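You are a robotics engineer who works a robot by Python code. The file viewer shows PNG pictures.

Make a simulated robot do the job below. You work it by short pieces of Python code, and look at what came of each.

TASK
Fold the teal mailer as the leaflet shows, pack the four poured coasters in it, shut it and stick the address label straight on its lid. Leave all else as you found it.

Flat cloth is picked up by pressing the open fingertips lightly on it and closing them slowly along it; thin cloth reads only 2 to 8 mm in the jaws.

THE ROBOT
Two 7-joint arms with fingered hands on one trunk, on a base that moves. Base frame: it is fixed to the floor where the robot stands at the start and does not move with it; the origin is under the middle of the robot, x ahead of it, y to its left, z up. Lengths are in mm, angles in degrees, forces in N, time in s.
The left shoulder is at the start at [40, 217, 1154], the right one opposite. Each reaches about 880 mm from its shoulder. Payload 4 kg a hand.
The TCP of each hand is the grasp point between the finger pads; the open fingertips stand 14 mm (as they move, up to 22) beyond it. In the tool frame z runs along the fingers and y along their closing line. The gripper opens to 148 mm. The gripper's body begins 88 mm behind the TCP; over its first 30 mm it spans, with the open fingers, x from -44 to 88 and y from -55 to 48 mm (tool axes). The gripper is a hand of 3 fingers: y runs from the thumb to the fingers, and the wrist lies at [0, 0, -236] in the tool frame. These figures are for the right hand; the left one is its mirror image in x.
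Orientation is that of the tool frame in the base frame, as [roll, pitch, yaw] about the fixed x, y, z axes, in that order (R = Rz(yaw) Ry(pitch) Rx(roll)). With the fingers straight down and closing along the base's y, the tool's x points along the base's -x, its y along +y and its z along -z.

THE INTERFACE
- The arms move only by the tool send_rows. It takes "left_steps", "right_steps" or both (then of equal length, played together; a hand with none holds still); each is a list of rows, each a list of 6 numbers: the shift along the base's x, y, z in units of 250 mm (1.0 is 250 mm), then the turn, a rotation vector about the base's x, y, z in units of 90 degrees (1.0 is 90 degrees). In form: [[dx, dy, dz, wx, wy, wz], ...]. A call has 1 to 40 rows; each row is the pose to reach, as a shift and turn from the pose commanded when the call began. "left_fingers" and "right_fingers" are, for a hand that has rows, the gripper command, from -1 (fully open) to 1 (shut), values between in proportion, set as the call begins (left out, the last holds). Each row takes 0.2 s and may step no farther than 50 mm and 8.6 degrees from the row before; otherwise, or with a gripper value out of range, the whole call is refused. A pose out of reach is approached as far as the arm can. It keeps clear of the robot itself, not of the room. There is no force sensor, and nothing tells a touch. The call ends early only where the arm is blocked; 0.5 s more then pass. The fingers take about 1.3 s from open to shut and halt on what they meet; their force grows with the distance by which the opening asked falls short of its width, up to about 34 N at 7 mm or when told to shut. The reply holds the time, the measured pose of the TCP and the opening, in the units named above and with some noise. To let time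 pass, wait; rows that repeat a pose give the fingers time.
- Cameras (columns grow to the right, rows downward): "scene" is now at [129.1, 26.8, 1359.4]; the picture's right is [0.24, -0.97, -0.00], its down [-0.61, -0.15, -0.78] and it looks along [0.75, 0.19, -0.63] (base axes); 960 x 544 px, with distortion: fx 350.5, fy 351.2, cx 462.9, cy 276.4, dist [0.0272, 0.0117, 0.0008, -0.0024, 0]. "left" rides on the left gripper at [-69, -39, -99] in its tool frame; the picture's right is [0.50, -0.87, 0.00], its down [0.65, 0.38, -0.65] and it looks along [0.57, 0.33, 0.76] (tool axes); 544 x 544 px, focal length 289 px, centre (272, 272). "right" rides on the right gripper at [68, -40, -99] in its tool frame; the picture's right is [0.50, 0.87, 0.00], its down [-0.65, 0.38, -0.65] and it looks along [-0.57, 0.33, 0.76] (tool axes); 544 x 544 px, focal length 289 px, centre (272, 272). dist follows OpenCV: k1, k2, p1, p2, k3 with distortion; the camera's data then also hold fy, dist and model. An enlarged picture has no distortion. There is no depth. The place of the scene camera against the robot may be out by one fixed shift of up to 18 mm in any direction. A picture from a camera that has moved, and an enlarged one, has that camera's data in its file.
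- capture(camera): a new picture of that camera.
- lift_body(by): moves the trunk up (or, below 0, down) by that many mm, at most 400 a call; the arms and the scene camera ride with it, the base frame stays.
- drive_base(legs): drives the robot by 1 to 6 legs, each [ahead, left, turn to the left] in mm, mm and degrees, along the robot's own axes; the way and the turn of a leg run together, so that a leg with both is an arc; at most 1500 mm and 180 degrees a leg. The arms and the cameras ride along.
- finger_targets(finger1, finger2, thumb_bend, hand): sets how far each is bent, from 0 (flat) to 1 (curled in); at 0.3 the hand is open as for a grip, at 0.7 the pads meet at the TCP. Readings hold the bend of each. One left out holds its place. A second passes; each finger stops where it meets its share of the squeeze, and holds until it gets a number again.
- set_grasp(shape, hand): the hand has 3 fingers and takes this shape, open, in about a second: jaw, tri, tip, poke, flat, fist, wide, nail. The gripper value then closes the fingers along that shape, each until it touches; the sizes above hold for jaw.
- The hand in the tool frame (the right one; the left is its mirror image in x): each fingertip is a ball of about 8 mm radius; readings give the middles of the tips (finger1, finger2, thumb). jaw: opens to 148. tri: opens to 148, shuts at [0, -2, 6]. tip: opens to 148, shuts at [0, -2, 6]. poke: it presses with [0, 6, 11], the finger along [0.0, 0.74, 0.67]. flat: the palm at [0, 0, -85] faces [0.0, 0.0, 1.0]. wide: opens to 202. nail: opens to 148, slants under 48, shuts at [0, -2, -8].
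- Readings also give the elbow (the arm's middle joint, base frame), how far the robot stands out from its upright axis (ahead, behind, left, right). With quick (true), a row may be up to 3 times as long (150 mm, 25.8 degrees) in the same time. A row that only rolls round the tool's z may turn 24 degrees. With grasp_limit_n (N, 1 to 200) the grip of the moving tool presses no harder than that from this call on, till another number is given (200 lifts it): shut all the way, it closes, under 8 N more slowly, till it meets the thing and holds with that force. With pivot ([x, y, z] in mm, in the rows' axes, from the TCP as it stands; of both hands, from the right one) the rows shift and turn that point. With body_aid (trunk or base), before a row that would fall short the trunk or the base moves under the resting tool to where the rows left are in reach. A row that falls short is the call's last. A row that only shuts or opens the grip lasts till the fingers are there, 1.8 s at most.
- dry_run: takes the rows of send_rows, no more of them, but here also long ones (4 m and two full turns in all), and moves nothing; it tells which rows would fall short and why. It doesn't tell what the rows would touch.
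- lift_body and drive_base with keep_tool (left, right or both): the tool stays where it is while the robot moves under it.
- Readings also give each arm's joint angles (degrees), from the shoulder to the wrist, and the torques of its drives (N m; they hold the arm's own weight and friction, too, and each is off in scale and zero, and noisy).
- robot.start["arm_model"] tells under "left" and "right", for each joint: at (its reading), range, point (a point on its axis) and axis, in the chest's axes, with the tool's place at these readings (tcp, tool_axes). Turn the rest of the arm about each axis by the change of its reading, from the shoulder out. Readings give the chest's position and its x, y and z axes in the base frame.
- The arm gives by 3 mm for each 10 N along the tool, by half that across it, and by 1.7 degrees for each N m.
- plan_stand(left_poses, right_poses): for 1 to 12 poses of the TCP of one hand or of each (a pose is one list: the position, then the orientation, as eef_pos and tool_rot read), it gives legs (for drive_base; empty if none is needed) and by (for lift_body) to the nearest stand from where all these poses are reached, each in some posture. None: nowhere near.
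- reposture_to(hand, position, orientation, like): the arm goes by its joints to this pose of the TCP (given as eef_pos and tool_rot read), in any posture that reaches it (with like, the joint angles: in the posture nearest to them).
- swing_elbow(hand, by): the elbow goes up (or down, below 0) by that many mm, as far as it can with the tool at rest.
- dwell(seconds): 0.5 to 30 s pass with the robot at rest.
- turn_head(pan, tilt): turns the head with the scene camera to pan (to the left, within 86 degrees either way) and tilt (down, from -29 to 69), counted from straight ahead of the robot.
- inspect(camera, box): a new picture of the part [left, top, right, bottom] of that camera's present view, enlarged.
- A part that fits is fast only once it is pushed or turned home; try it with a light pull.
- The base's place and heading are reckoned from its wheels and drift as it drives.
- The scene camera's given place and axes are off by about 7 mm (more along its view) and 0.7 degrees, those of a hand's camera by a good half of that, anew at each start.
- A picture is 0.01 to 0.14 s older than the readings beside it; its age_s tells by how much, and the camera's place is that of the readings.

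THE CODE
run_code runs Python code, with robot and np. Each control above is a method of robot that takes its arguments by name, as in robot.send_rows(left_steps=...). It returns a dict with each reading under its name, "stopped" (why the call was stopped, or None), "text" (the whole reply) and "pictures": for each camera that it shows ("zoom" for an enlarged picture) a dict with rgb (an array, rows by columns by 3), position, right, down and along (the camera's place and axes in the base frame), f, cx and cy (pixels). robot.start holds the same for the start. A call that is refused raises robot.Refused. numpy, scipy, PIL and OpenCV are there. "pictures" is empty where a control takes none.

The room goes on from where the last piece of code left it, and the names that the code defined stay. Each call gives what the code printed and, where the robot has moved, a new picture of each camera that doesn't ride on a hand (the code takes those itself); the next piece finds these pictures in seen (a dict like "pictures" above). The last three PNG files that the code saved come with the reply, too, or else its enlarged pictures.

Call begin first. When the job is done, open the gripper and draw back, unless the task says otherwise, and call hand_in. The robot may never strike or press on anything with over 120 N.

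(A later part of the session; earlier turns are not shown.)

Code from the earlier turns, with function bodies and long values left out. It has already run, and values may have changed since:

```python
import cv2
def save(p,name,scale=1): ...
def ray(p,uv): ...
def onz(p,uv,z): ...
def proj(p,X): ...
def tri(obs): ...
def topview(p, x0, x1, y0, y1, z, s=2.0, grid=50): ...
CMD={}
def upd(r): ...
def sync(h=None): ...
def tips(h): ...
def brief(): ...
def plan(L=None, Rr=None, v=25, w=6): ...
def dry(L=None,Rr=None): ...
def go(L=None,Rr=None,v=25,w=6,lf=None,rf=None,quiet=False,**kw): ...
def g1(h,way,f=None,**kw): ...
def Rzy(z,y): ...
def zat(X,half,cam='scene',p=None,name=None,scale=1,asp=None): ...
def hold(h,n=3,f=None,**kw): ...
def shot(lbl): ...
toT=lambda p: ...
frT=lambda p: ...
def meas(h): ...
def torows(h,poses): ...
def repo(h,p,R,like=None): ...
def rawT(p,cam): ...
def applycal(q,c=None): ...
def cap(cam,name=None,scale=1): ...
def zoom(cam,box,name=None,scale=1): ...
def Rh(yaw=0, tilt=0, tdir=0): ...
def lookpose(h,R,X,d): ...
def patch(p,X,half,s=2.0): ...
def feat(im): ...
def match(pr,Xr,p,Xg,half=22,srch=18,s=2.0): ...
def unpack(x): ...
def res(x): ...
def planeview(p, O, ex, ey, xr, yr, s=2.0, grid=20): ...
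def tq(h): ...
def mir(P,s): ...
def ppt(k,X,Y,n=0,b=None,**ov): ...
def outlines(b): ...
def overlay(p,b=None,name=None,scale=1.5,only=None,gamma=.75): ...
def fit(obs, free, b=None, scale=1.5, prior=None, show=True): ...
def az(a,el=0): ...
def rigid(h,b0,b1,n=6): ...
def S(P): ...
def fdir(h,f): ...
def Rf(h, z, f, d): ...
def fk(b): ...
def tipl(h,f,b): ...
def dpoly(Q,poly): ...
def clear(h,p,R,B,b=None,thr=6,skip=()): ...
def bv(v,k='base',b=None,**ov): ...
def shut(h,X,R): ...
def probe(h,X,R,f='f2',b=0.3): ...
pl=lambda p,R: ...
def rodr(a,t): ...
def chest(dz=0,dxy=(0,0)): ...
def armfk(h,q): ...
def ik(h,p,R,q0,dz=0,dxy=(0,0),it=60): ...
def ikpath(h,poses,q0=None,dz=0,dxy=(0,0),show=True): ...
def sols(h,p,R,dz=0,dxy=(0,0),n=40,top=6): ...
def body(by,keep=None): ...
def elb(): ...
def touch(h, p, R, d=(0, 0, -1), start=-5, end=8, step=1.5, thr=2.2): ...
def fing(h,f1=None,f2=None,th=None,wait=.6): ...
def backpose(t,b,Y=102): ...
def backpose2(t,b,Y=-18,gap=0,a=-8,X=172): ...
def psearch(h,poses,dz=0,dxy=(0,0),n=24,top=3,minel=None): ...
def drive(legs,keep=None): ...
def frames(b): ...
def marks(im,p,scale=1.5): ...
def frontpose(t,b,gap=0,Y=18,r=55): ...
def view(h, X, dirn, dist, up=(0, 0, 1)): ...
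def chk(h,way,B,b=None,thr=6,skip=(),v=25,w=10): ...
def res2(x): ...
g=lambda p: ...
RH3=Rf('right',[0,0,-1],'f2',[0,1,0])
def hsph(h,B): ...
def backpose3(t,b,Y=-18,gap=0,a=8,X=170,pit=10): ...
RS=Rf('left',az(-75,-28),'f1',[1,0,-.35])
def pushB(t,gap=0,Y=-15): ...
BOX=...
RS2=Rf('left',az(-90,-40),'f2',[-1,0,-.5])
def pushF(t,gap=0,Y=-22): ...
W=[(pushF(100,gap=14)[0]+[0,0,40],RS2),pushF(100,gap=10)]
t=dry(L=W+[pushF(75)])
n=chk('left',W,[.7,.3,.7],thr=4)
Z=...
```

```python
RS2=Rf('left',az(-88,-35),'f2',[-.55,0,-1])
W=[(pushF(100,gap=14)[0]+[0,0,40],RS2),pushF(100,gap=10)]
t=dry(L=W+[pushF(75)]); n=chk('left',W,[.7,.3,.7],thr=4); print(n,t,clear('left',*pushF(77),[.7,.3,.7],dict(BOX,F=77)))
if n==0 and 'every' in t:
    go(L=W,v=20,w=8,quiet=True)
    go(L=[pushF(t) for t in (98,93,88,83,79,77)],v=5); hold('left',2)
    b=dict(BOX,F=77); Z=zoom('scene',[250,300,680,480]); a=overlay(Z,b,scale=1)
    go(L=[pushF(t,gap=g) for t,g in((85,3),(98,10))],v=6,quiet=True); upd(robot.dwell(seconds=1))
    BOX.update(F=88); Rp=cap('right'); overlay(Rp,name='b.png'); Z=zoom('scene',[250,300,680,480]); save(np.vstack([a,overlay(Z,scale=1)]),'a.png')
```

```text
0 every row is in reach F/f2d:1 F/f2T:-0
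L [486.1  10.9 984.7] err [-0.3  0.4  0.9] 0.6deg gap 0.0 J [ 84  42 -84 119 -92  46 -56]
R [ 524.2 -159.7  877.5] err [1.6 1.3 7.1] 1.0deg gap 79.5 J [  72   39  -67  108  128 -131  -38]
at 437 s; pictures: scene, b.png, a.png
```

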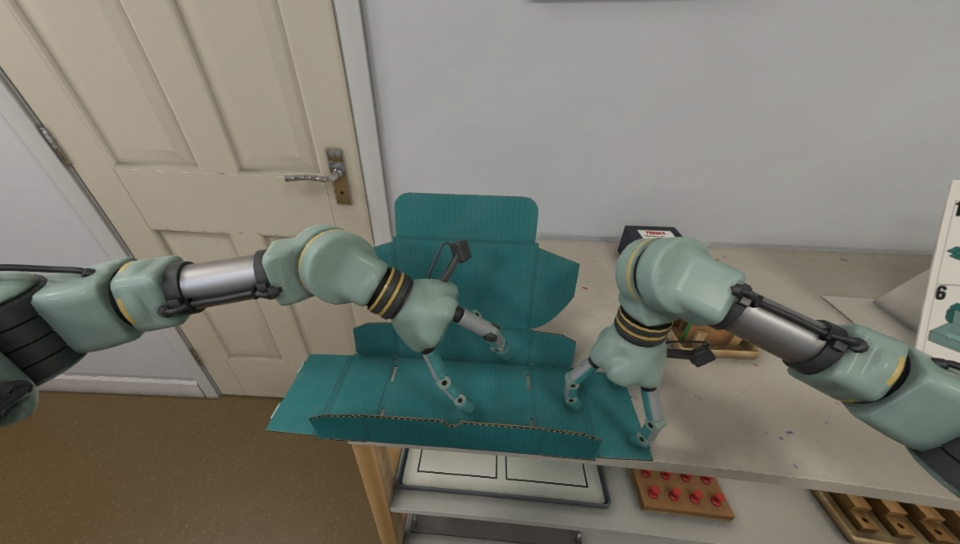

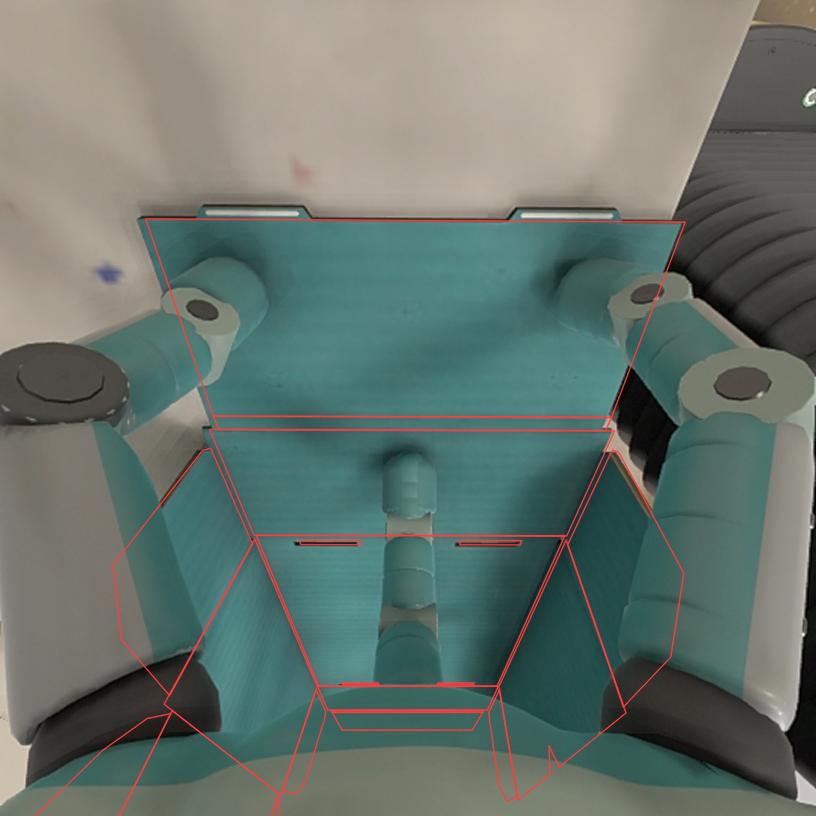

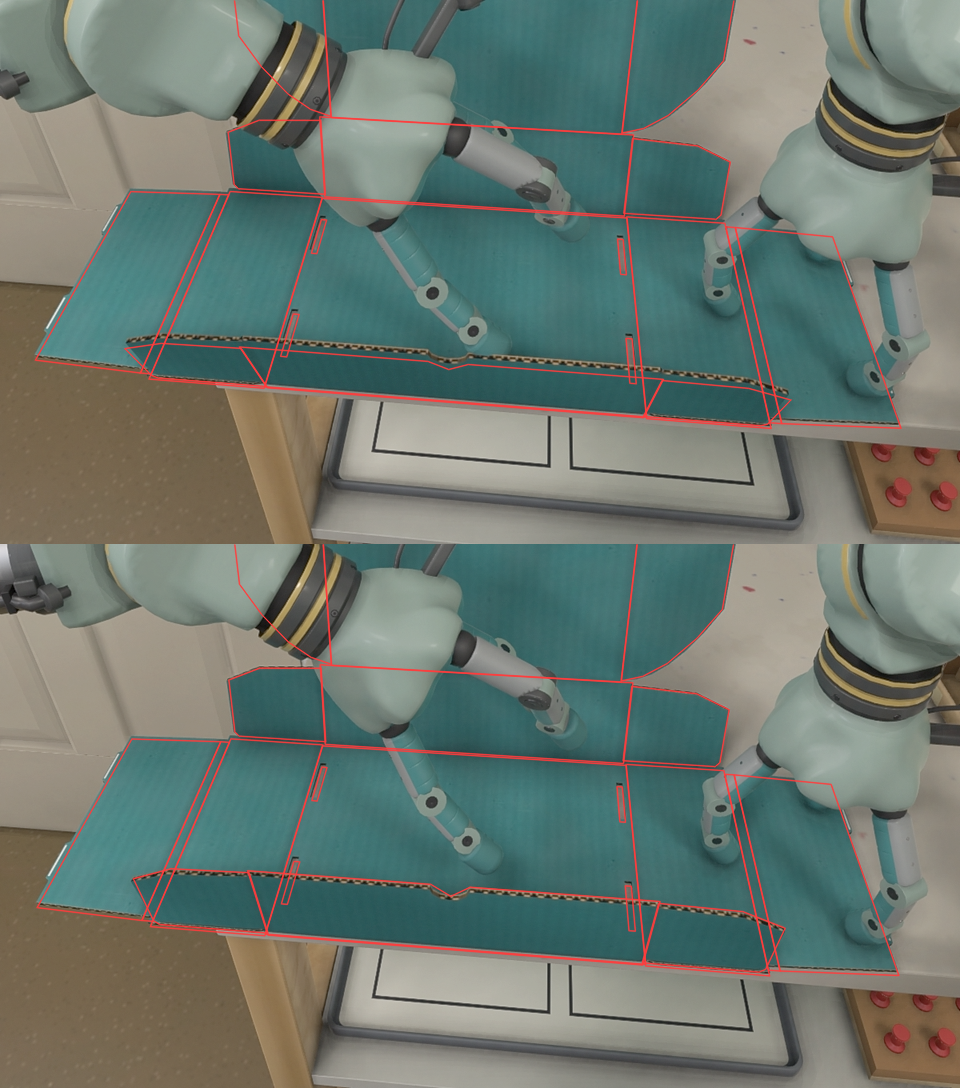

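```python
BOX['F']=87
W=[(CMD['left'][0]+[0,20,45],None),([510,380,1030],Rf('left',az(-70,-20),'f2',[-1,0,-.3]))]
print(chk('left',W,[.7,.3,.7],thr=3)); go(L=W,v=25,w=8,quiet=True)
fing('left',None,.2,None)
W=[backpose3(77,BOX,Y=235,gap=0,a=42,pit=15),backpose3(77,BOX,Y=170,gap=22,a=33,pit=15),backpose3(77,BOX,Y=80,gap=18,a=20),backpose3(77,BOX,Y=-20,gap=9,a=10)]
n=chk('left',W,[.7,.2,.7],thr=3); t=dry(L=W); print(n,t)
if n==0 and 'every' in t:
    go(L=W,v=20,w=6,quiet=True)
    go(L=[backpose3(t,BOX,X=np.interp(t,[83,135],[176,166])) for t in(80,85,90,95,100,105,110,115,120,124)],v=9,quiet=True); hold('left',3)
    go(L=[backpose3(t,BOX,X=168,gap=g) for t,g in((115,0),(105,0),(95,2),(88,6),(80,14))],v=8,quiet=True); upd(robot.dwell(seconds=1.5))
    BOX['B']=88;BOX['lid']=3
    Z=zoom('scene',[250,180,680,480]); overlay(Z,name='a.png')
```

```text
0
left [[-8.2, 4.9, 6.3], [80.6, 47.0, 0.5], [-0.2, -7.3, 6.1]]
0 every row is in reach
at 459 s; pictures: scene, a.png
```

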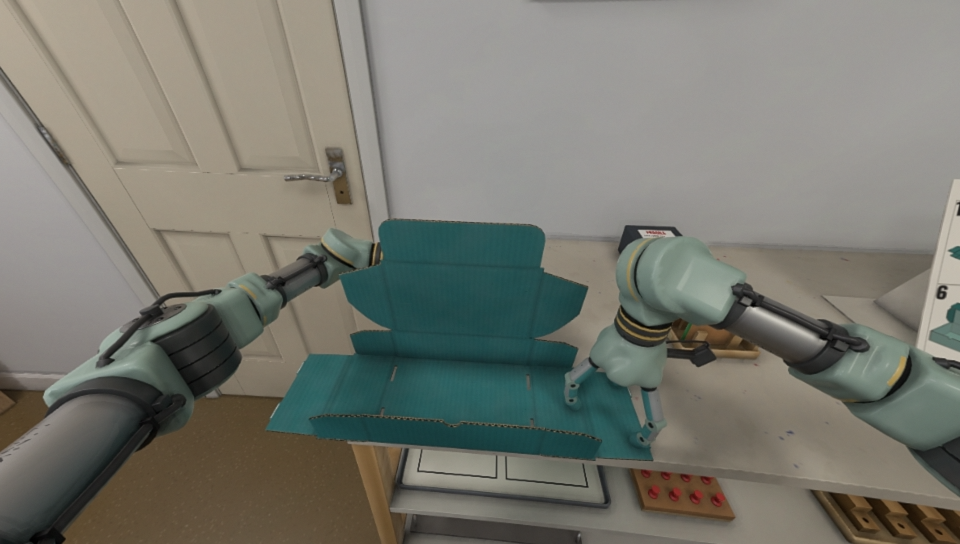

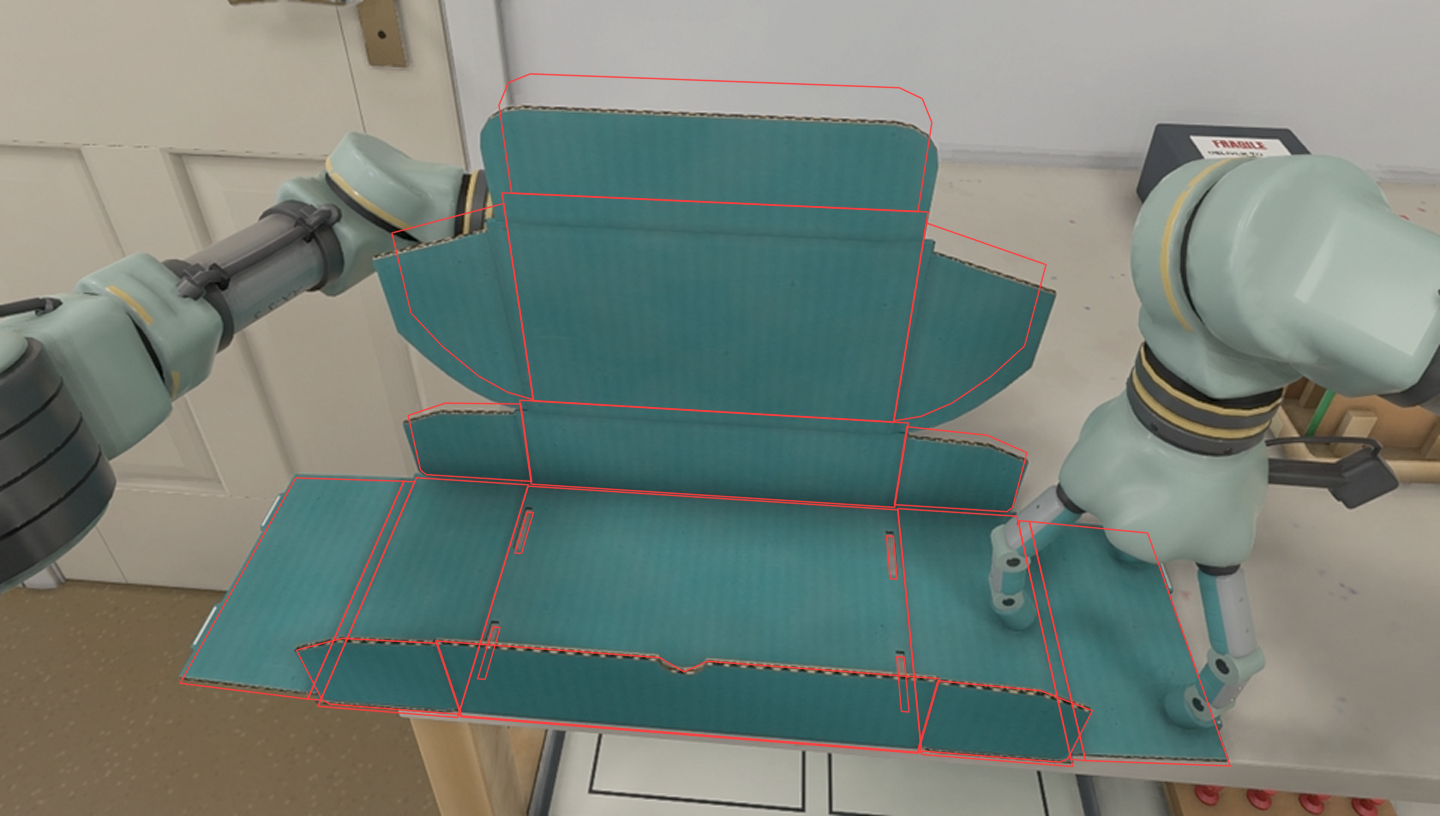

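```python
BOX=fit(S([(Z,'eBL',130,187,404,421),(Z,'eBR',130,-187,1027,460),(Z,'lid',295.5,107,487,220),(Z,'lid',295.5,-107,935,241),(Z,'dL',267,170,374,258),(Z,'dR',267,-170,1055,292)]),['B','lid'])
go(L=[backpose3(82,BOX,Y=80,gap=20,a=20),backpose3(82,BOX,Y=170,gap=25,a=32,pit=15),backpose3(82,BOX,Y=260,gap=0,a=42,pit=15)],v=25,quiet=True)
fing('left',.7,.3,.7)
RE=Rf('left',az(-80,-8),'f2',[.35,0,-1])
def pushB(t,gap=0,Y=95): return probe('left',ppt('B',132,Y,1.4+8+gap,B=t),RE)
W=[([560,400,1020],RE),(pushB(95,gap=14)[0]+[0,150,10],RE),pushB(95,gap=12)]
n=chk('left',W,[.7,.3,.7],thr=3); t=dry(L=W+[pushB(80)]); print(n,t,clear('left',*pushB(81),[.7,.3,.7],dict(BOX,B=81)))
```

```text
{'B': 94.4, 'lid': 3.2} res [1 1 2 3 3 1]
left [[-8.2, 4.9, 6.3], [77.2, 44.4, 3.6], [-0.2, -7.3, 6.1]]
19 [548.3 193.3 997.5] dL/f1m:1
20 [548.6 171.9 996.1] dL/f1m:1
21 [548.8 150.4 994.7] dL/f1m:1
3 left hand would fall short: row 2, 3 (row 2: joint 7 at its end (1 is at the shoulder); short by 22.0 mm and 17.0 degrees; another posture of the arm reaches the last pose; with body_aid the robot looks for a place from which the rows are in reach) B/f2d:2 B/f2T:1 eBL/f2d:5
at 465 s; pictures: scene
```

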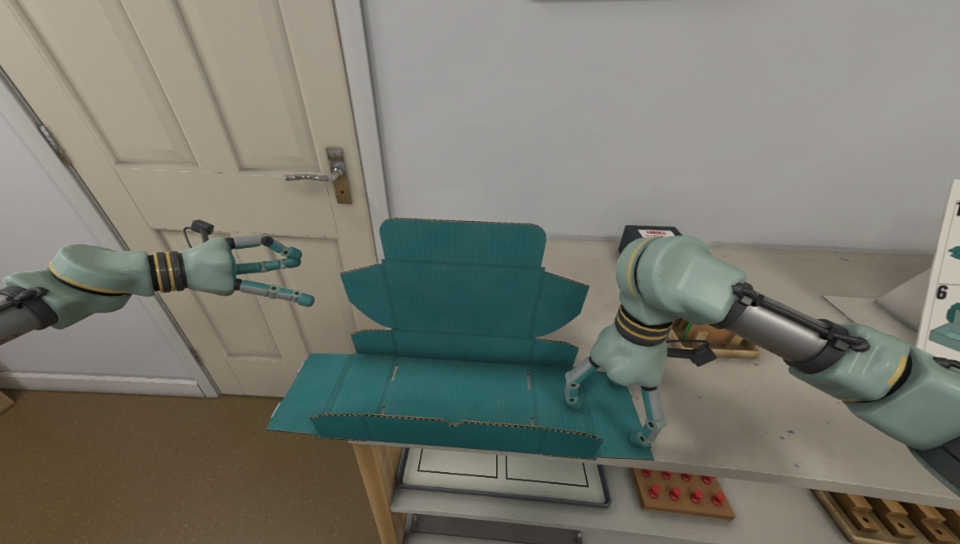

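```python
def earpose(w,sd,t,R,gap=0,hh=28,r=None,b=None):
    h='left' if sd=='L' else 'right'; s=1 if sd=='L' else -1; k='e'+w+sd
    r=np.interp(t,[0,130],[63,50]) if r is None else r
    return probe(h,ppt(k,(77+hh)*(1 if w=='B' else -1),s*(115.3+r),-9.4-gap,b=b,**{k:t}),R)
Bq=dict(BOX,B=87,lid=2)
REB=Rf('left',az(-90,-3),'f2',[-.1,0,-1]); REF=Rf('left',az(-90,-15),'f2',[.1,0,-1])
for w,R in(('B',REB),('F',REF)):
    for t in(0,30,60,90,110,130):
        p,_=earpose(w,'L',t,R,b=Bq); print(w,t,p,clear('left',p,R,[.7,.3,.7],dict(Bq,**{'e'+w+'L':t,**({'eBL':90} if w=='F' else {})})))
RE=Rf('left',az(-80,-8),'f2',[.5,0,-1])
path=[([520,400,1030],RE),pushB(95,gap=12),pushB(80),([560,330,980],REB)]+[earpose('B','L',t,REB,b=Bq) for t in(0,45,90,130)]+[([480,300,980],REF)]+[earpose('F','L',t,REF,b=Bq) for t in(0,45,90,130)]
o=psearch('left',path,top=5,n=30)
```

```text
B 0 [620.1 244.9 973.5] eBL/f2d:-0 eBL/f2T:0
B 30 [588.7 239.1 975.1] eBL/f2d:5 eBL/f2T:2 dL/f1d:5 dL/f1T:5
B 60 [565.6 219.5 976.3] eBL/f2T:3 dL/f1m:6
B 90 [555.7 192.4 976.8] eBL/f2T:3 dL/f1p:3 dL/f1m:1
B 110 [557.3 174.  976.8] eBL/f2T:3 dL/f1p:1 dL/f1m:-0
B 130 [564.6 157.9 976.4] lid/f1m:5 eBL/f2T:3 dL/f1p:-7 dL/f1m:-8
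F 0 [426.3 228.1 972. ] eFL/f2d:-0 eFL/f2T:0
F 30 [457.6 222.3 973.7] eFL/f2d:4 eFL/f2T:2
F 60 [480.7 202.6 974.9] eFL/f2T:3
F 90 [490.4 175.5 975.4] eFL/f2T:3
F 110 [488.8 157.1 975.3] eFL/f2T:3
F 130 [481.4 140.9 974.9] eFL/f2T:3
  m2 [ 115   70 -143   74 -137  -97    8] -> [ 107   55 -135  110 -152  -45    3] elbow [ 227  584 1174] [ 311  534 1184]
  m2 [  93   75 -109   74  -29   96  140] -> [ 100   58 -124  110   -7   44  170] elbow [ 212  592 1133] [ 301  544 1158]
  m2 [  78   75  -88   74 -157  -96   23] -> [ 107   55 -135  110 -153  -45    3] elbow [ 207  592 1113] [ 311  534 1183]
  m-39 [115  30 144  74  -1 162  47] -> [111 -12 141 110  21 155  52] elbow [ 377  445 1245] [ 434  188 1244]
  m-39 [ 116   31  145   74  -41 -158    9] -> [ 111  -11  142  110  -29 -152    2] elbow [ 373  449 1247] [ 433  192 1247]
at 465 s; pictures: none, as the robot has not moved
```

```python
def earpose(w,sd,t,f,gap=0,hh=28,r=None,b=None,pit=None):
    h='left' if sd=='L' else 'right'; s=1 if sd=='L' else -1; k='e'+w+sd; b=b or BOX
    r=np.interp(t,[0,130],[63,50]) if r is None else r
    if w=='B': lean=np.interp(t,[0,20,130],[-.1,-.1,.5]); pit=3 if pit is None else pit; a=np.interp(t,[0,60],[0,8])
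    else: lean=.1; pit=15 if pit is None else pit; a=np.interp(t,[0,60],[3,8])
    R=Rf(h,bv(az(-s*(90-a),-pit),b=b),f,bv([lean,0,-1],b=b))
    return probe(h,ppt(k,(77+hh)*(1 if w=='B' else -1),s*(115.3+r),-np.interp(t,[0,60],[9.4,7])-gap,b=b,**{k:t}),R,f=f)
def BB(f,b=.3,o=.7): return [b if x==f else o for x in('f1','f2','th')]
for f in('th','f1'):
    for w in 'BF':
        for t in(0,30,60,90,110,130):
            s_=clear('left',*earpose(w,'L',t,f,b=Bq),BB(f),dict(Bq,**{'e'+w+'L':t,**({'eBL':90} if w=='F' else {})}),skip=('e'+w+'L',))
            if s_: print(f,w,t,s_)
    RE=Rf('left',az(-80,-8),f,[.5,0,-1])
    path=[([520,400,1030],RE),probe('left',ppt('B',132,95,20),RE,f=f)]+[earpose('B','L',t,f,b=Bq) for t in(0,45,90,130)]+[earpose('F','L',t,f,b=Bq) for t in(0,45,90,130)]
    print(f); o=psearch('left',path,top=3,n=30); print(dry(L=path))
```

```text
th B 0 eBL/thd:-0 eBL/thT:0
th B 30 eBL/thd:3 eBL/thT:0
th B 60 eBL/thd:5 eBL/thT:0
th B 90 eBL/thT:1
th B 110 eFL/cam:4 eBL/thT:1
th B 130 eFL/cam:-2 eBL/thd:6 eBL/thT:1
th F 0 eFL/thd:0 eFL/thT:1
th F 30 eFL/thd:4 eFL/thT:1
th F 60 eFL/thd:6 eFL/thT:1
th F 90 eFL/thT:1
th F 110 eFL/thd:5 eFL/thT:0
th F 130 eFL/thd:3 eFL/thT:-0
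th
  m27 [  34   47   12   74 -107  133   43] -> [  24   18    7  117 -125  117   98] elbow [251 516 950] [258 363 834]
  m27 [ 33  57  -5  74 -83 116  44] -> [ 26  41 -15 117 -96  78 110] elbow [222 552 986] [238 480 897]
  m27 [ 62  75 -65  74 -43  98  30] -> [ 67  65 -81 117 -43  36  89] elbow [ 204  591 1089] [ 259  564 1071]
every row is in reach
f1 B 0 eBL/f1d:-0 eBL/f1T:0
f1 B 30 eBL/f1d:3 eBL/f1T:0
f1 B 60 eBL/f1d:5 eBL/f1T:0
f1 B 90 eBL/f1T:1
f1 B 110 eBL/f1T:1
f1 B 130 eBL/f1d:6 eBL/f1T:1
f1 F 0 eFL/f1d:0 eFL/f1T:1
f1 F 30 eFL/f1d:4 eFL/f1T:1
f1 F 60 eFL/f1d:6 eFL/f1T:1
f1 F 90 eFL/f1T:1
f1 F 110 eFL/f1d:5 eFL/f1T:0
f1 F 130 eFL/f1d:3 eFL/f1T:-0
f1
  m27 [ 33  54   1  74 -90 121 -75] -> [  24   33   -6  117 -106   91  -13] elbow [230 541 972] [242 443 869]
  m27 [ 38  67 -25  74 -64 105 -80] -> [ 38  57 -40 117 -74  53 -13] elbow [ 207  576 1030] [241 540 981]
  m27 [ 53  73 -53  74 -48  99 -87] -> [ 58  64 -69 117 -52  39 -24] elbow [ 203  589 1075] [ 253  561 1047]
every row is in reach
at 465 s; pictures: scene
```

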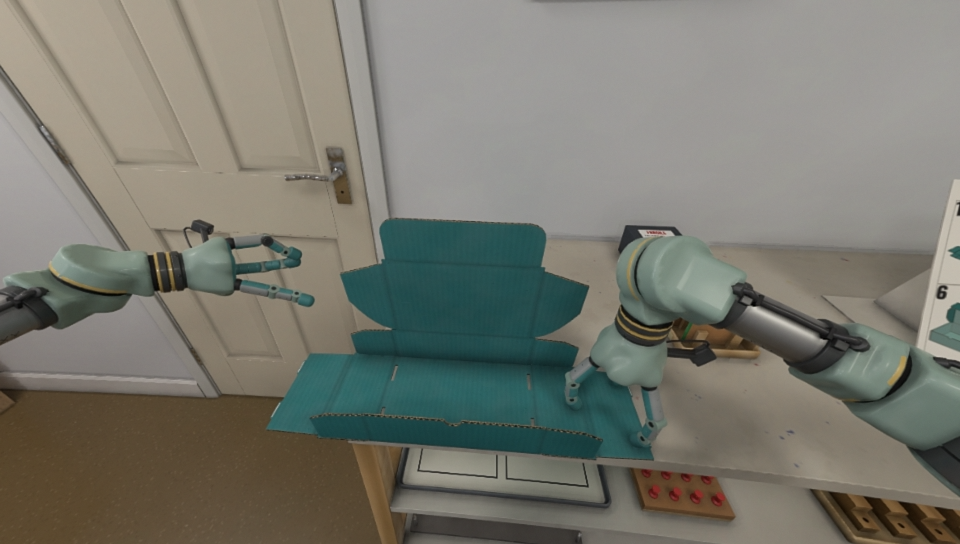

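```python
fing('left',.3,.7,.7,wait=1)
RE=Rf('left',az(-80,-8),'f1',[.55,0,-1])
def pushB(t,gap=0,Y=100): return probe('left',ppt('B',132,Y,1.4+8+gap,B=t),RE,f='f1')
W=[([560,400,1020],RE),(pushB(95,gap=14)[0]+[0,150,10],RE),pushB(95,gap=12)]
n=chk('left',W,BB('f1'),thr=3); t=dry(L=W+[pushB(80)]); print(n,t,clear('left',*pushB(81),BB('f1'),dict(BOX,B=81)))
if n==0 and 'every' in t:
    go(L=W,v=25,w=8,quiet=True)
    go(L=[pushB(t) for t in(96,93,90,87,84,81)],v=4); hold('left',2)
    go(L=[pushB(86,gap=2),pushB(95,gap=10)],v=4,quiet=True); upd(robot.dwell(seconds=1))
    BOX.update(B=88,lid=2); Z=zoom('scene',[250,180,680,480]); overlay(Z,name='a.png')
```

```text
left [[-70.5, 40.3, 5.8], [8.0, 5.9, 6.5], [-0.2, -7.3, 6.1]]
0 every row is in reach B/f1d:2 B/f1T:1 eBL/f1d:4
L [561.3 154.1 992.6] err [-0.5  0.1  0.8] 0.1deg gap 71.3 J [ 67  59 -78 101 -31  45 -69]
R [ 524.1 -159.2  877.5] err [1.4 1.8 7.1] 0.8deg gap 79.8 J [  71   39  -67  108  127 -131  -38]
at 477 s; pictures: scene, a.png
```

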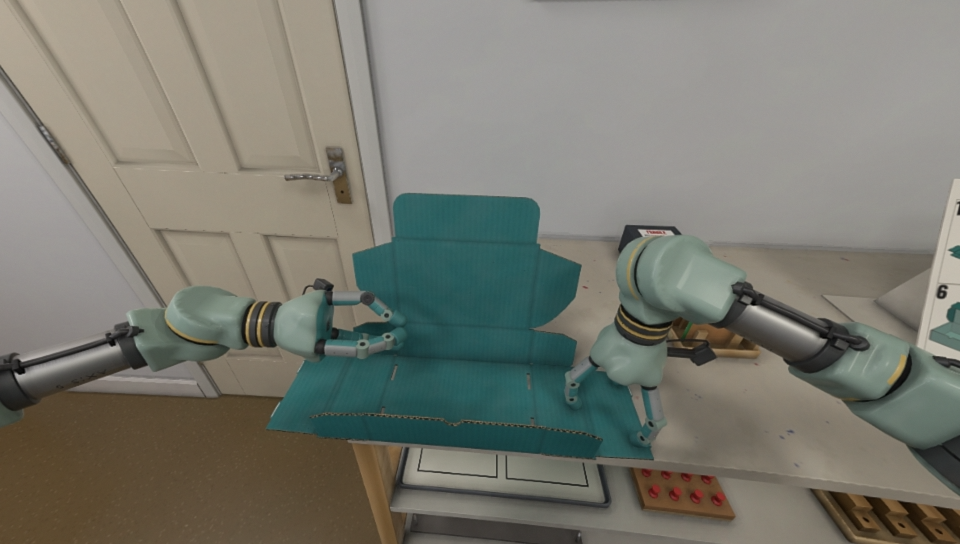

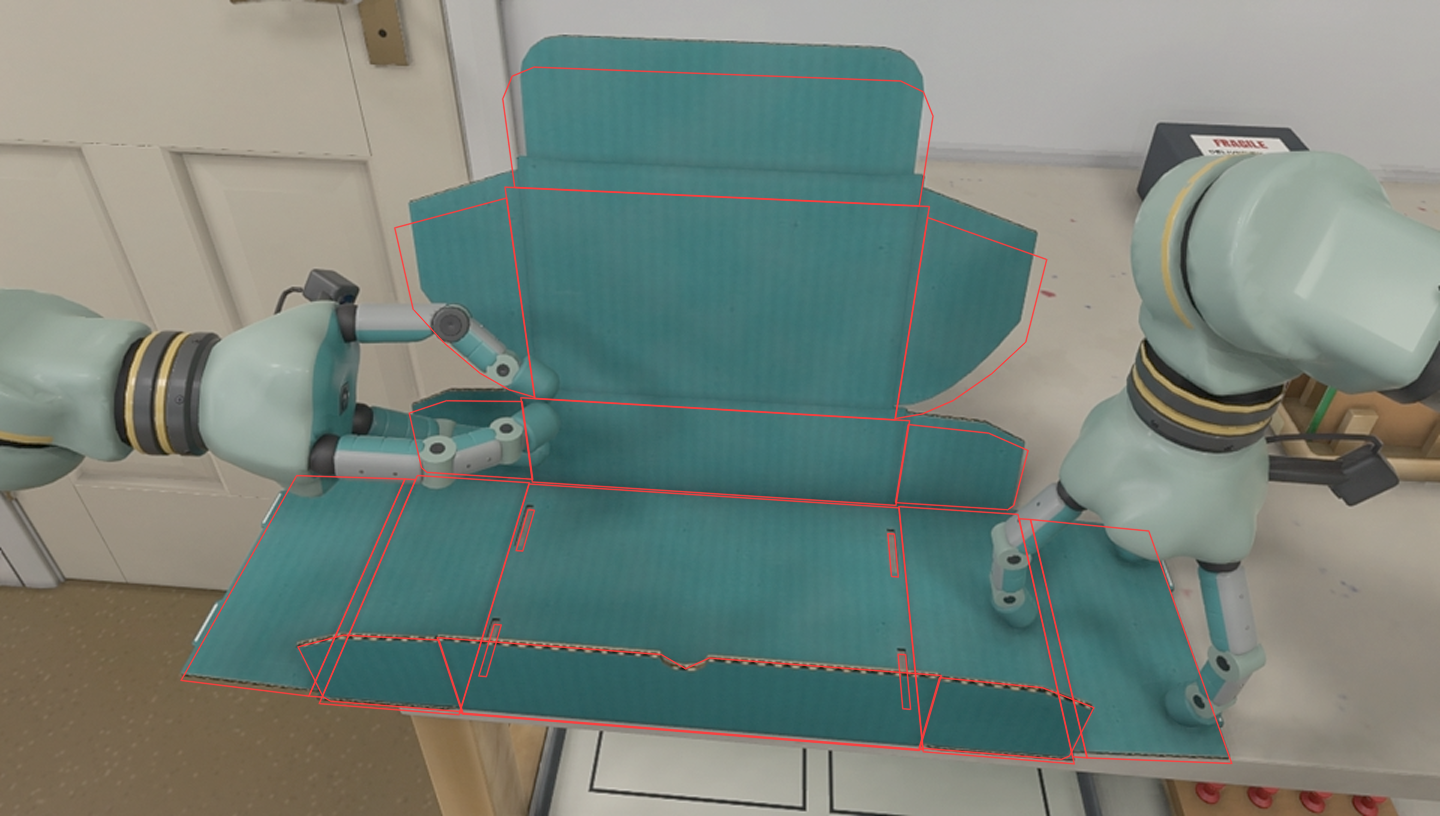

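```python
BOX=fit(S([(Z,'eBR',130,-187,1024,442),(Z,'lid',295.5,107,518,156),(Z,'lid',295.5,-107,923,175),(Z,'dL',267,170,409,202),(Z,'dR',267,-170,1037,232)]),['B','lid'])
p0,R0=earpose('B','L',0,'f1',gap=10)
WL=[(CMD['left'][0]+[-10,150,0],None),(p0+[0,60,0],R0),(p0,R0)]
PH3=(ppt('base',-8,-25,1.4+5+6),RH3)
WR=[(CMD['right'][0]+[0,0,25],None),(CMD['right'][0]+[0,0,25]+[-8,100,0],None),(PH3[0]+[0,0,20],RH3)]
print(chk('left',WL,BB('f1'),thr=3),chk('right',WR,[.52]*3,thr=3,skip=('table','iR','oR','sR')),dry(L=WL),dry(Rr=WR))
go(L=WL[:1],v=25,quiet=True)
go(Rr=WR[:1],v=15,quiet=True); fing('right',.52,.52,.52)
go(Rr=WR[1:],v=20,quiet=True)
go(Rr=[(PH3[0]+[0,0,-4],RH3)]+[(None,None)]*2,v=5,quiet=True); print(tips('right')[:,2],tq('right'))
go(L=WL[1:],v=20)
Rp=cap('right'); Lp=cap('left'); save(np.hstack([overlay(Lp,scale=1.3),overlay(Rp,scale=1.3)]),'a.png')
```

```text
{'B': 80.2, 'lid': 0.6} res [1 5 3 4 3]
0 0 every row is in reach every row is in reach
right [[37.4, 21.4, 6.1], [-36.2, 20.6, 6.1], [0.1, -41.6, 6.1]]
[871.9 871.8 873.3] [13.3 -1.1  2.5 -0.8 -0.6 -0.4 -0.2]
L [631.9 246.8 971.6] err [-1.2  2.   1.4] 0.3deg gap 71.1 J [ 71  45 -80  52 -41 100 -66]
R [514.1  39.9 878.4] err [-0.9 -0.1  7. ] 0.5deg gap 55.2 J [  77   11  -76   96  124 -127  -22]
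at 489 s; pictures: scene, a.png
```

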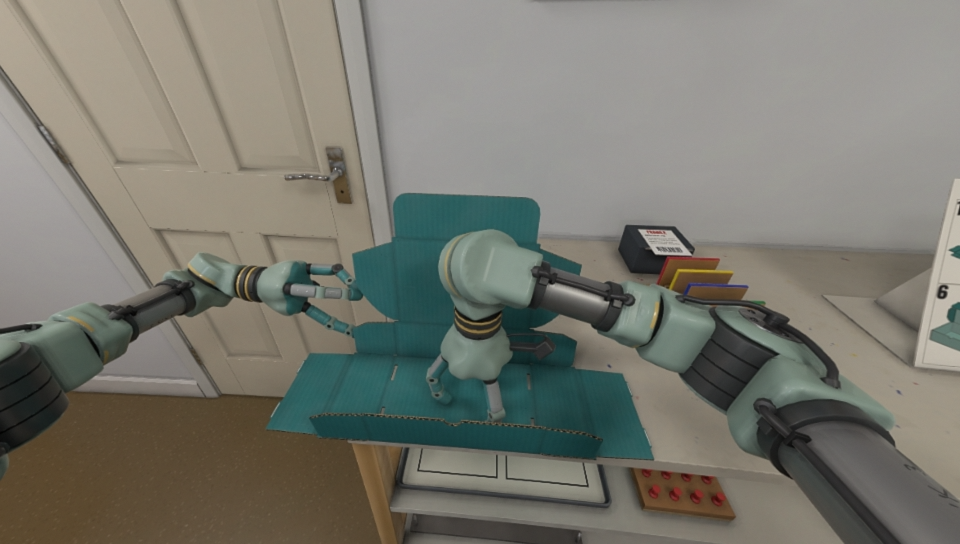

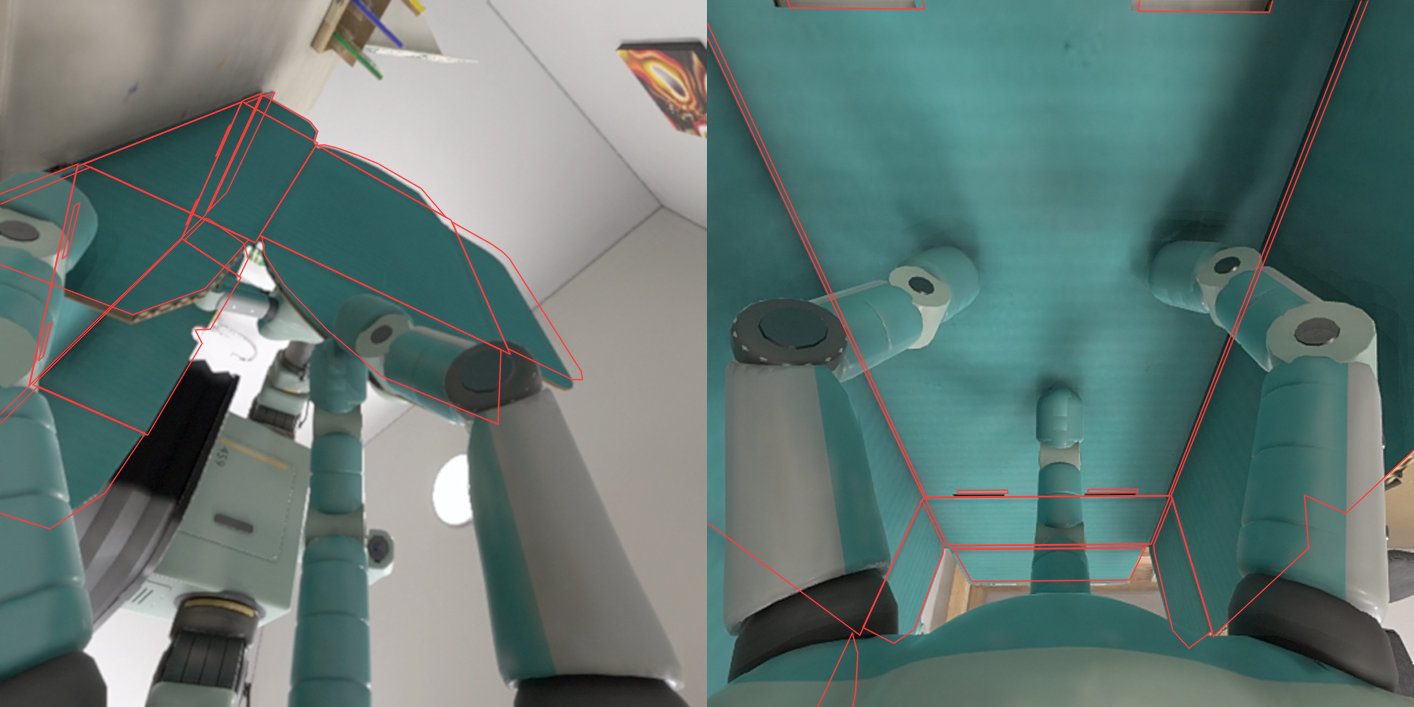

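```python
Bq=dict(BOX,B=84)
go(L=[earpose('B','L',t,'f1',b=Bq) for t in range(0,71,7)],v=8); 
Z=zoom('scene',[270,240,520,440]); a=overlay(Z,dict(Bq,eBL=66),scale=.75)
lag=np.linalg.norm(meas('left')[0]-CMD['left'][0])
if lag<5:
    go(L=[earpose('B','L',t,'f1',b=Bq) for t in range(76,131,6)],v=8); hold('left',2)
    Z=zoom('scene',[270,240,520,440]); b=overlay(Z,dict(Bq,eBL=125),scale=.75)
    go(L=[earpose('B','L',t,'f1',b=Bq,r=52,gap=g) for t,g in((118,0),(105,0),(92,2),(80,8))],v=8,quiet=True); upd(robot.dwell(seconds=1))
    BOX.update(eBL=92); Z=zoom('scene',[270,240,520,440]); save(np.vstack([np.hstack([a,b]),np.hstack([overlay(Z,scale=.75),cv2.resize(overlay(cap('right'),scale=1)[236:,:],(720,408))])]),'a.png')
else: save(a,'a.png')
```

```text
L [540.7 210.4 979.4] err [1.3 3.6 1.1] 1.0deg gap 73.8 J [ 59  64 -72  96 -27  58 -65]
R [515.   40.4 878.1] err [0.1 0.4 6.7] 0.9deg gap 57.5 J [  77   11  -76   96  124 -127  -23]
L [522.4 154.2 970.7] err [-0.8  2.8  0.4] 0.6deg gap 80.6 J [ 56  61 -71 105 -27  45 -75]
R [515.   40.2 878.2] err [0.  0.2 6.8] 0.9deg gap 57.6 J [  77   11  -76   96  124 -127  -23]
at 500 s; pictures: scene, a.png
```

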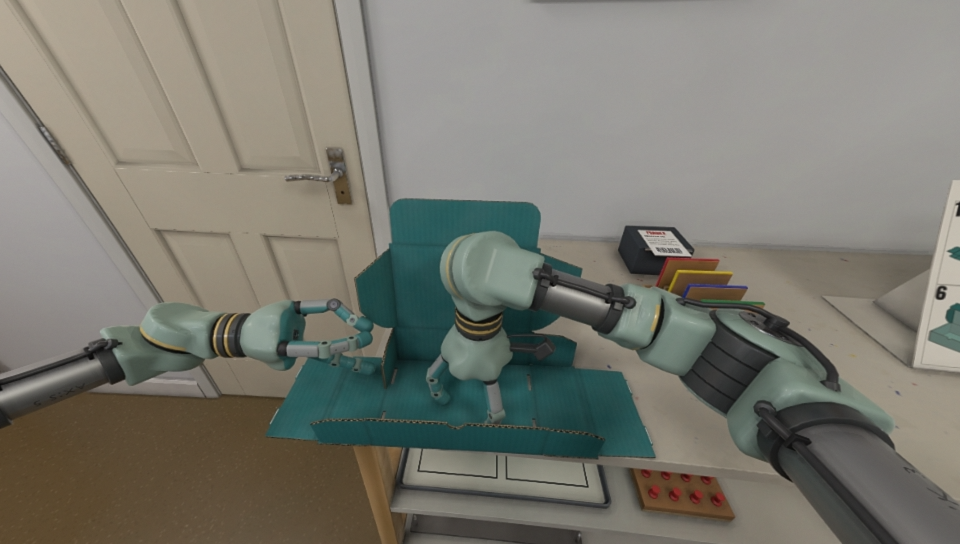

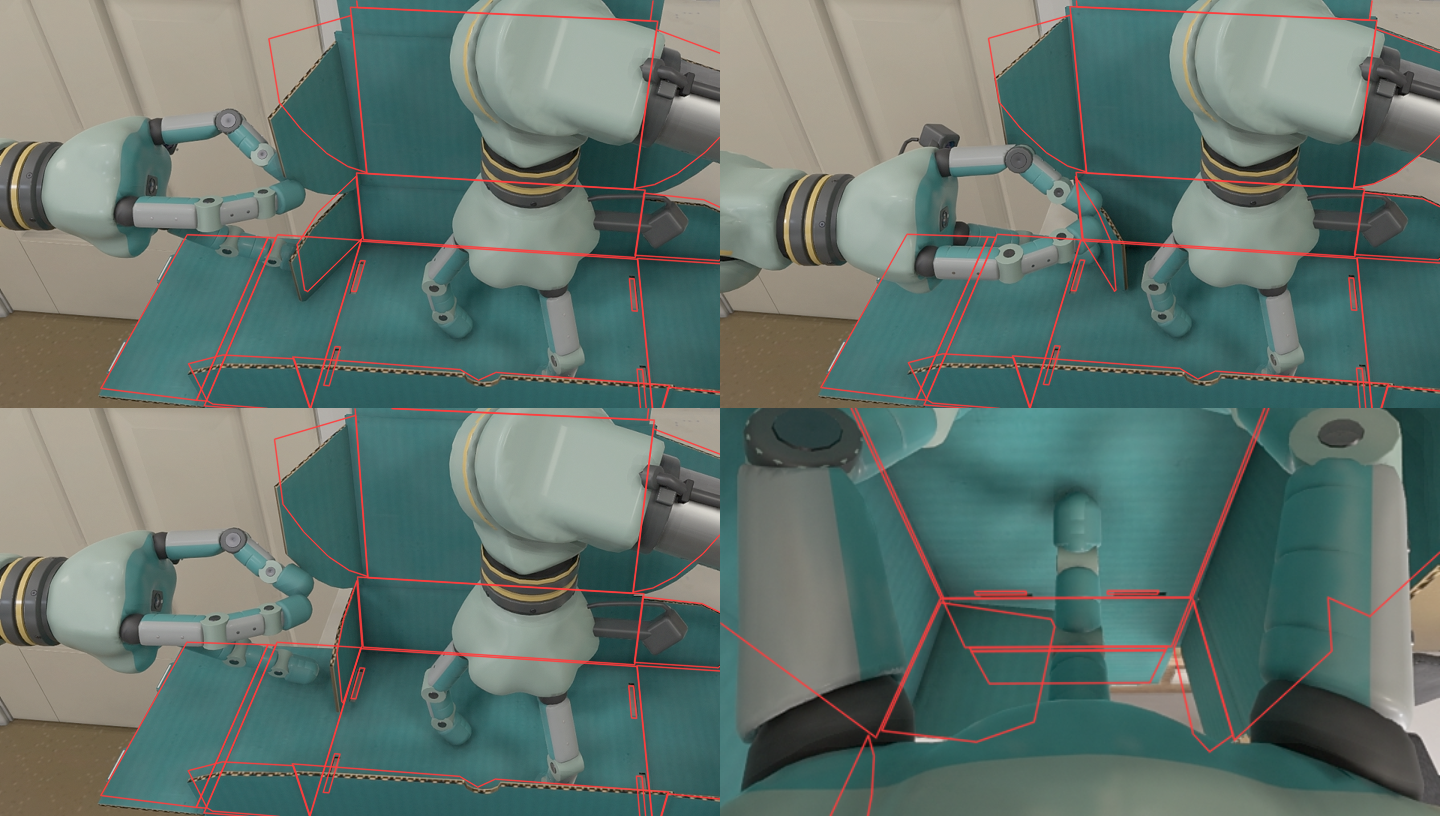

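```python
go(L=[(CMD['left'][0]+[-15,70,0],None)],v=20,quiet=True)
Z=zoom('scene',[250,180,680,480]); BOX.update(B=87,dL=25,eBL=88); overlay(Z,name='a.png');
```

```text
at 501 s; pictures: scene, a.png
```

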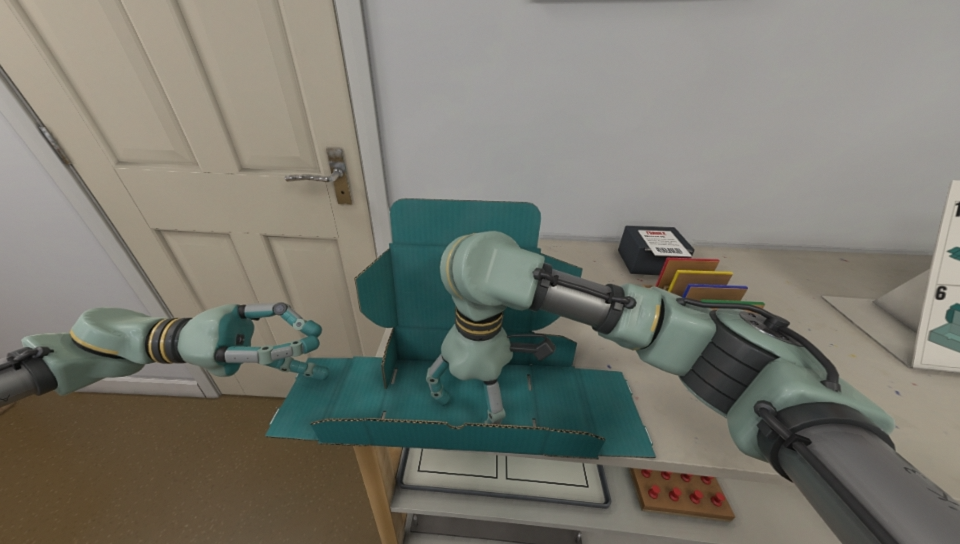

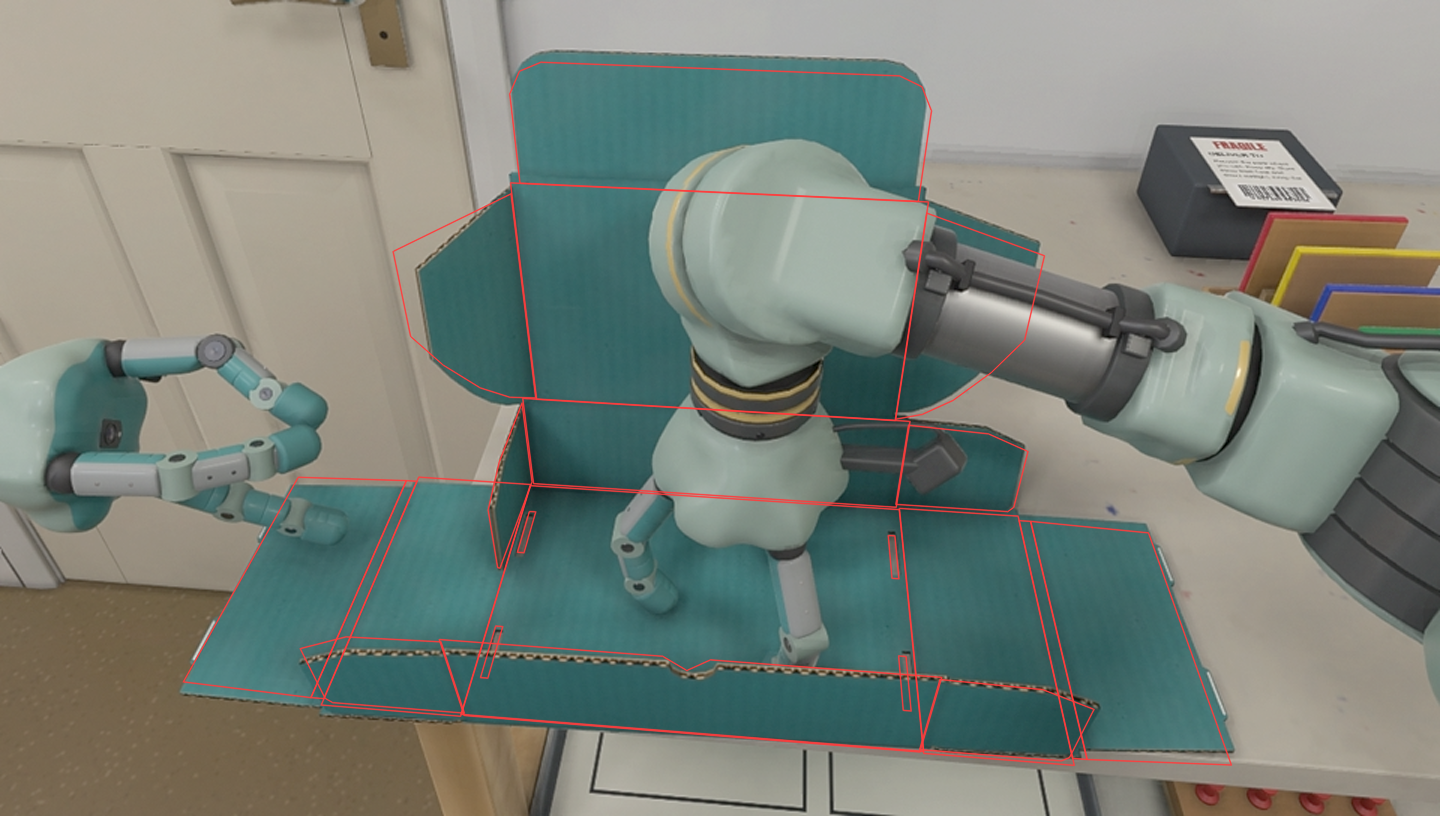

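```python
BOX=fit(S([(Z,'iL',-71,268.5,181,693),(Z,'iR',-71,-268.5,1235,749),(Z,'iR',71,-268.5,1146,523),(Z,'eFL',-131,187,301,661),(Z,'eFR',-131,-187,1099,705),(Z,'eBR',130,-187,1023,445),(Z,'lid',295.5,107,510,173),(Z,'lid',295.5,-107,925,188),(Z,'dL',267,170,417,269),(Z,'dR',267,-170,1040,243),(Z,'eBL',81,186,501,567),(Z,'eBL',130,187,491,508),(Z,'oL',-77.5,191,321,712)]),['x','y','yaw','B','F','lid','dL','eBL'])
p0,R0=earpose('F','L',0,'f1',gap=9)
WL=[(CMD['left'][0]+[-20,25,10],None),(p0+[0,55,5],R0),(p0,R0)]
n=chk('left',WL,BB('f1'),thr=3); t=dry(L=WL+[earpose('F','L',t,'f1') for t in(45,90,130)]); print(n,t)
if n==0 and 'every' in t:
    go(L=WL,v=20,quiet=True)
    Bq=dict(BOX,F=87)
    go(L=[earpose('F','L',t,'f1',b=Bq) for t in range(0,71,7)],v=8); 
    Z=zoom('scene',[270,280,520,480]); a=overlay(Z,dict(Bq,eFL=66),scale=.75)
    if np.linalg.norm(meas('left')[0]-CMD['left'][0])<6:
        go(L=[earpose('F','L',t,'f1',b=Bq) for t in list(range(76,131,6))+[133]],v=8); hold('left',2)
        Z=zoom('scene',[270,280,520,480]); b=overlay(Z,dict(Bq,eFL=125),scale=.75)
        go(L=[earpose('F','L',t,'f1',b=Bq,r=52,gap=g) for t,g in((118,0),(105,0),(92,2),(80,8))]+[(earpose('F','L',80,'f1',b=Bq)[0]+[0,60,0],None)],v=10,quiet=True); upd(robot.dwell(seconds=1))
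        BOX.update(eFL=90); Z=zoom('scene',[270,280,520,480]); save(np.vstack([np.hstack([a,b]),np.hstack([overlay(Z,scale=.75),cv2.resize(overlay(cap('right'),scale=1)[236:,:],(720,408))])]),'a.png')
    else: save(a,'a.png')
```

```text
{'x': 523.4, 'y': 63.6, 'yaw': 1.2, 'B': 85.0, 'F': 84.4, 'lid': -0.4, 'dL': 53.3, 'eBL': 88.9} res [2 4 2 0 0 2 4 2 0 3 2 0 3]
0 every row is in reach
L [484.7 189.3 977.3] err [-1.5  0.8  2.1] 0.5deg gap 73.2 J [ 63  71 -75 115 -41  44 -37]
R [515.   40.3 878.2] err [0.1 0.3 6.8] 0.9deg gap 57.6 J [  77   11  -76   96  124 -127  -23]
L [481.4 138.4 976.5] err [2.  4.9 1.7] 1.4deg gap 73.3 J [ 70  66 -83 120 -46  32 -25]
R [515.3  40.7 878.2] err [0.3 0.7 6.8] 0.8deg gap 57.5 J [  77   11  -76   96  124 -127  -23]
at 514 s; pictures: scene, a.png
```

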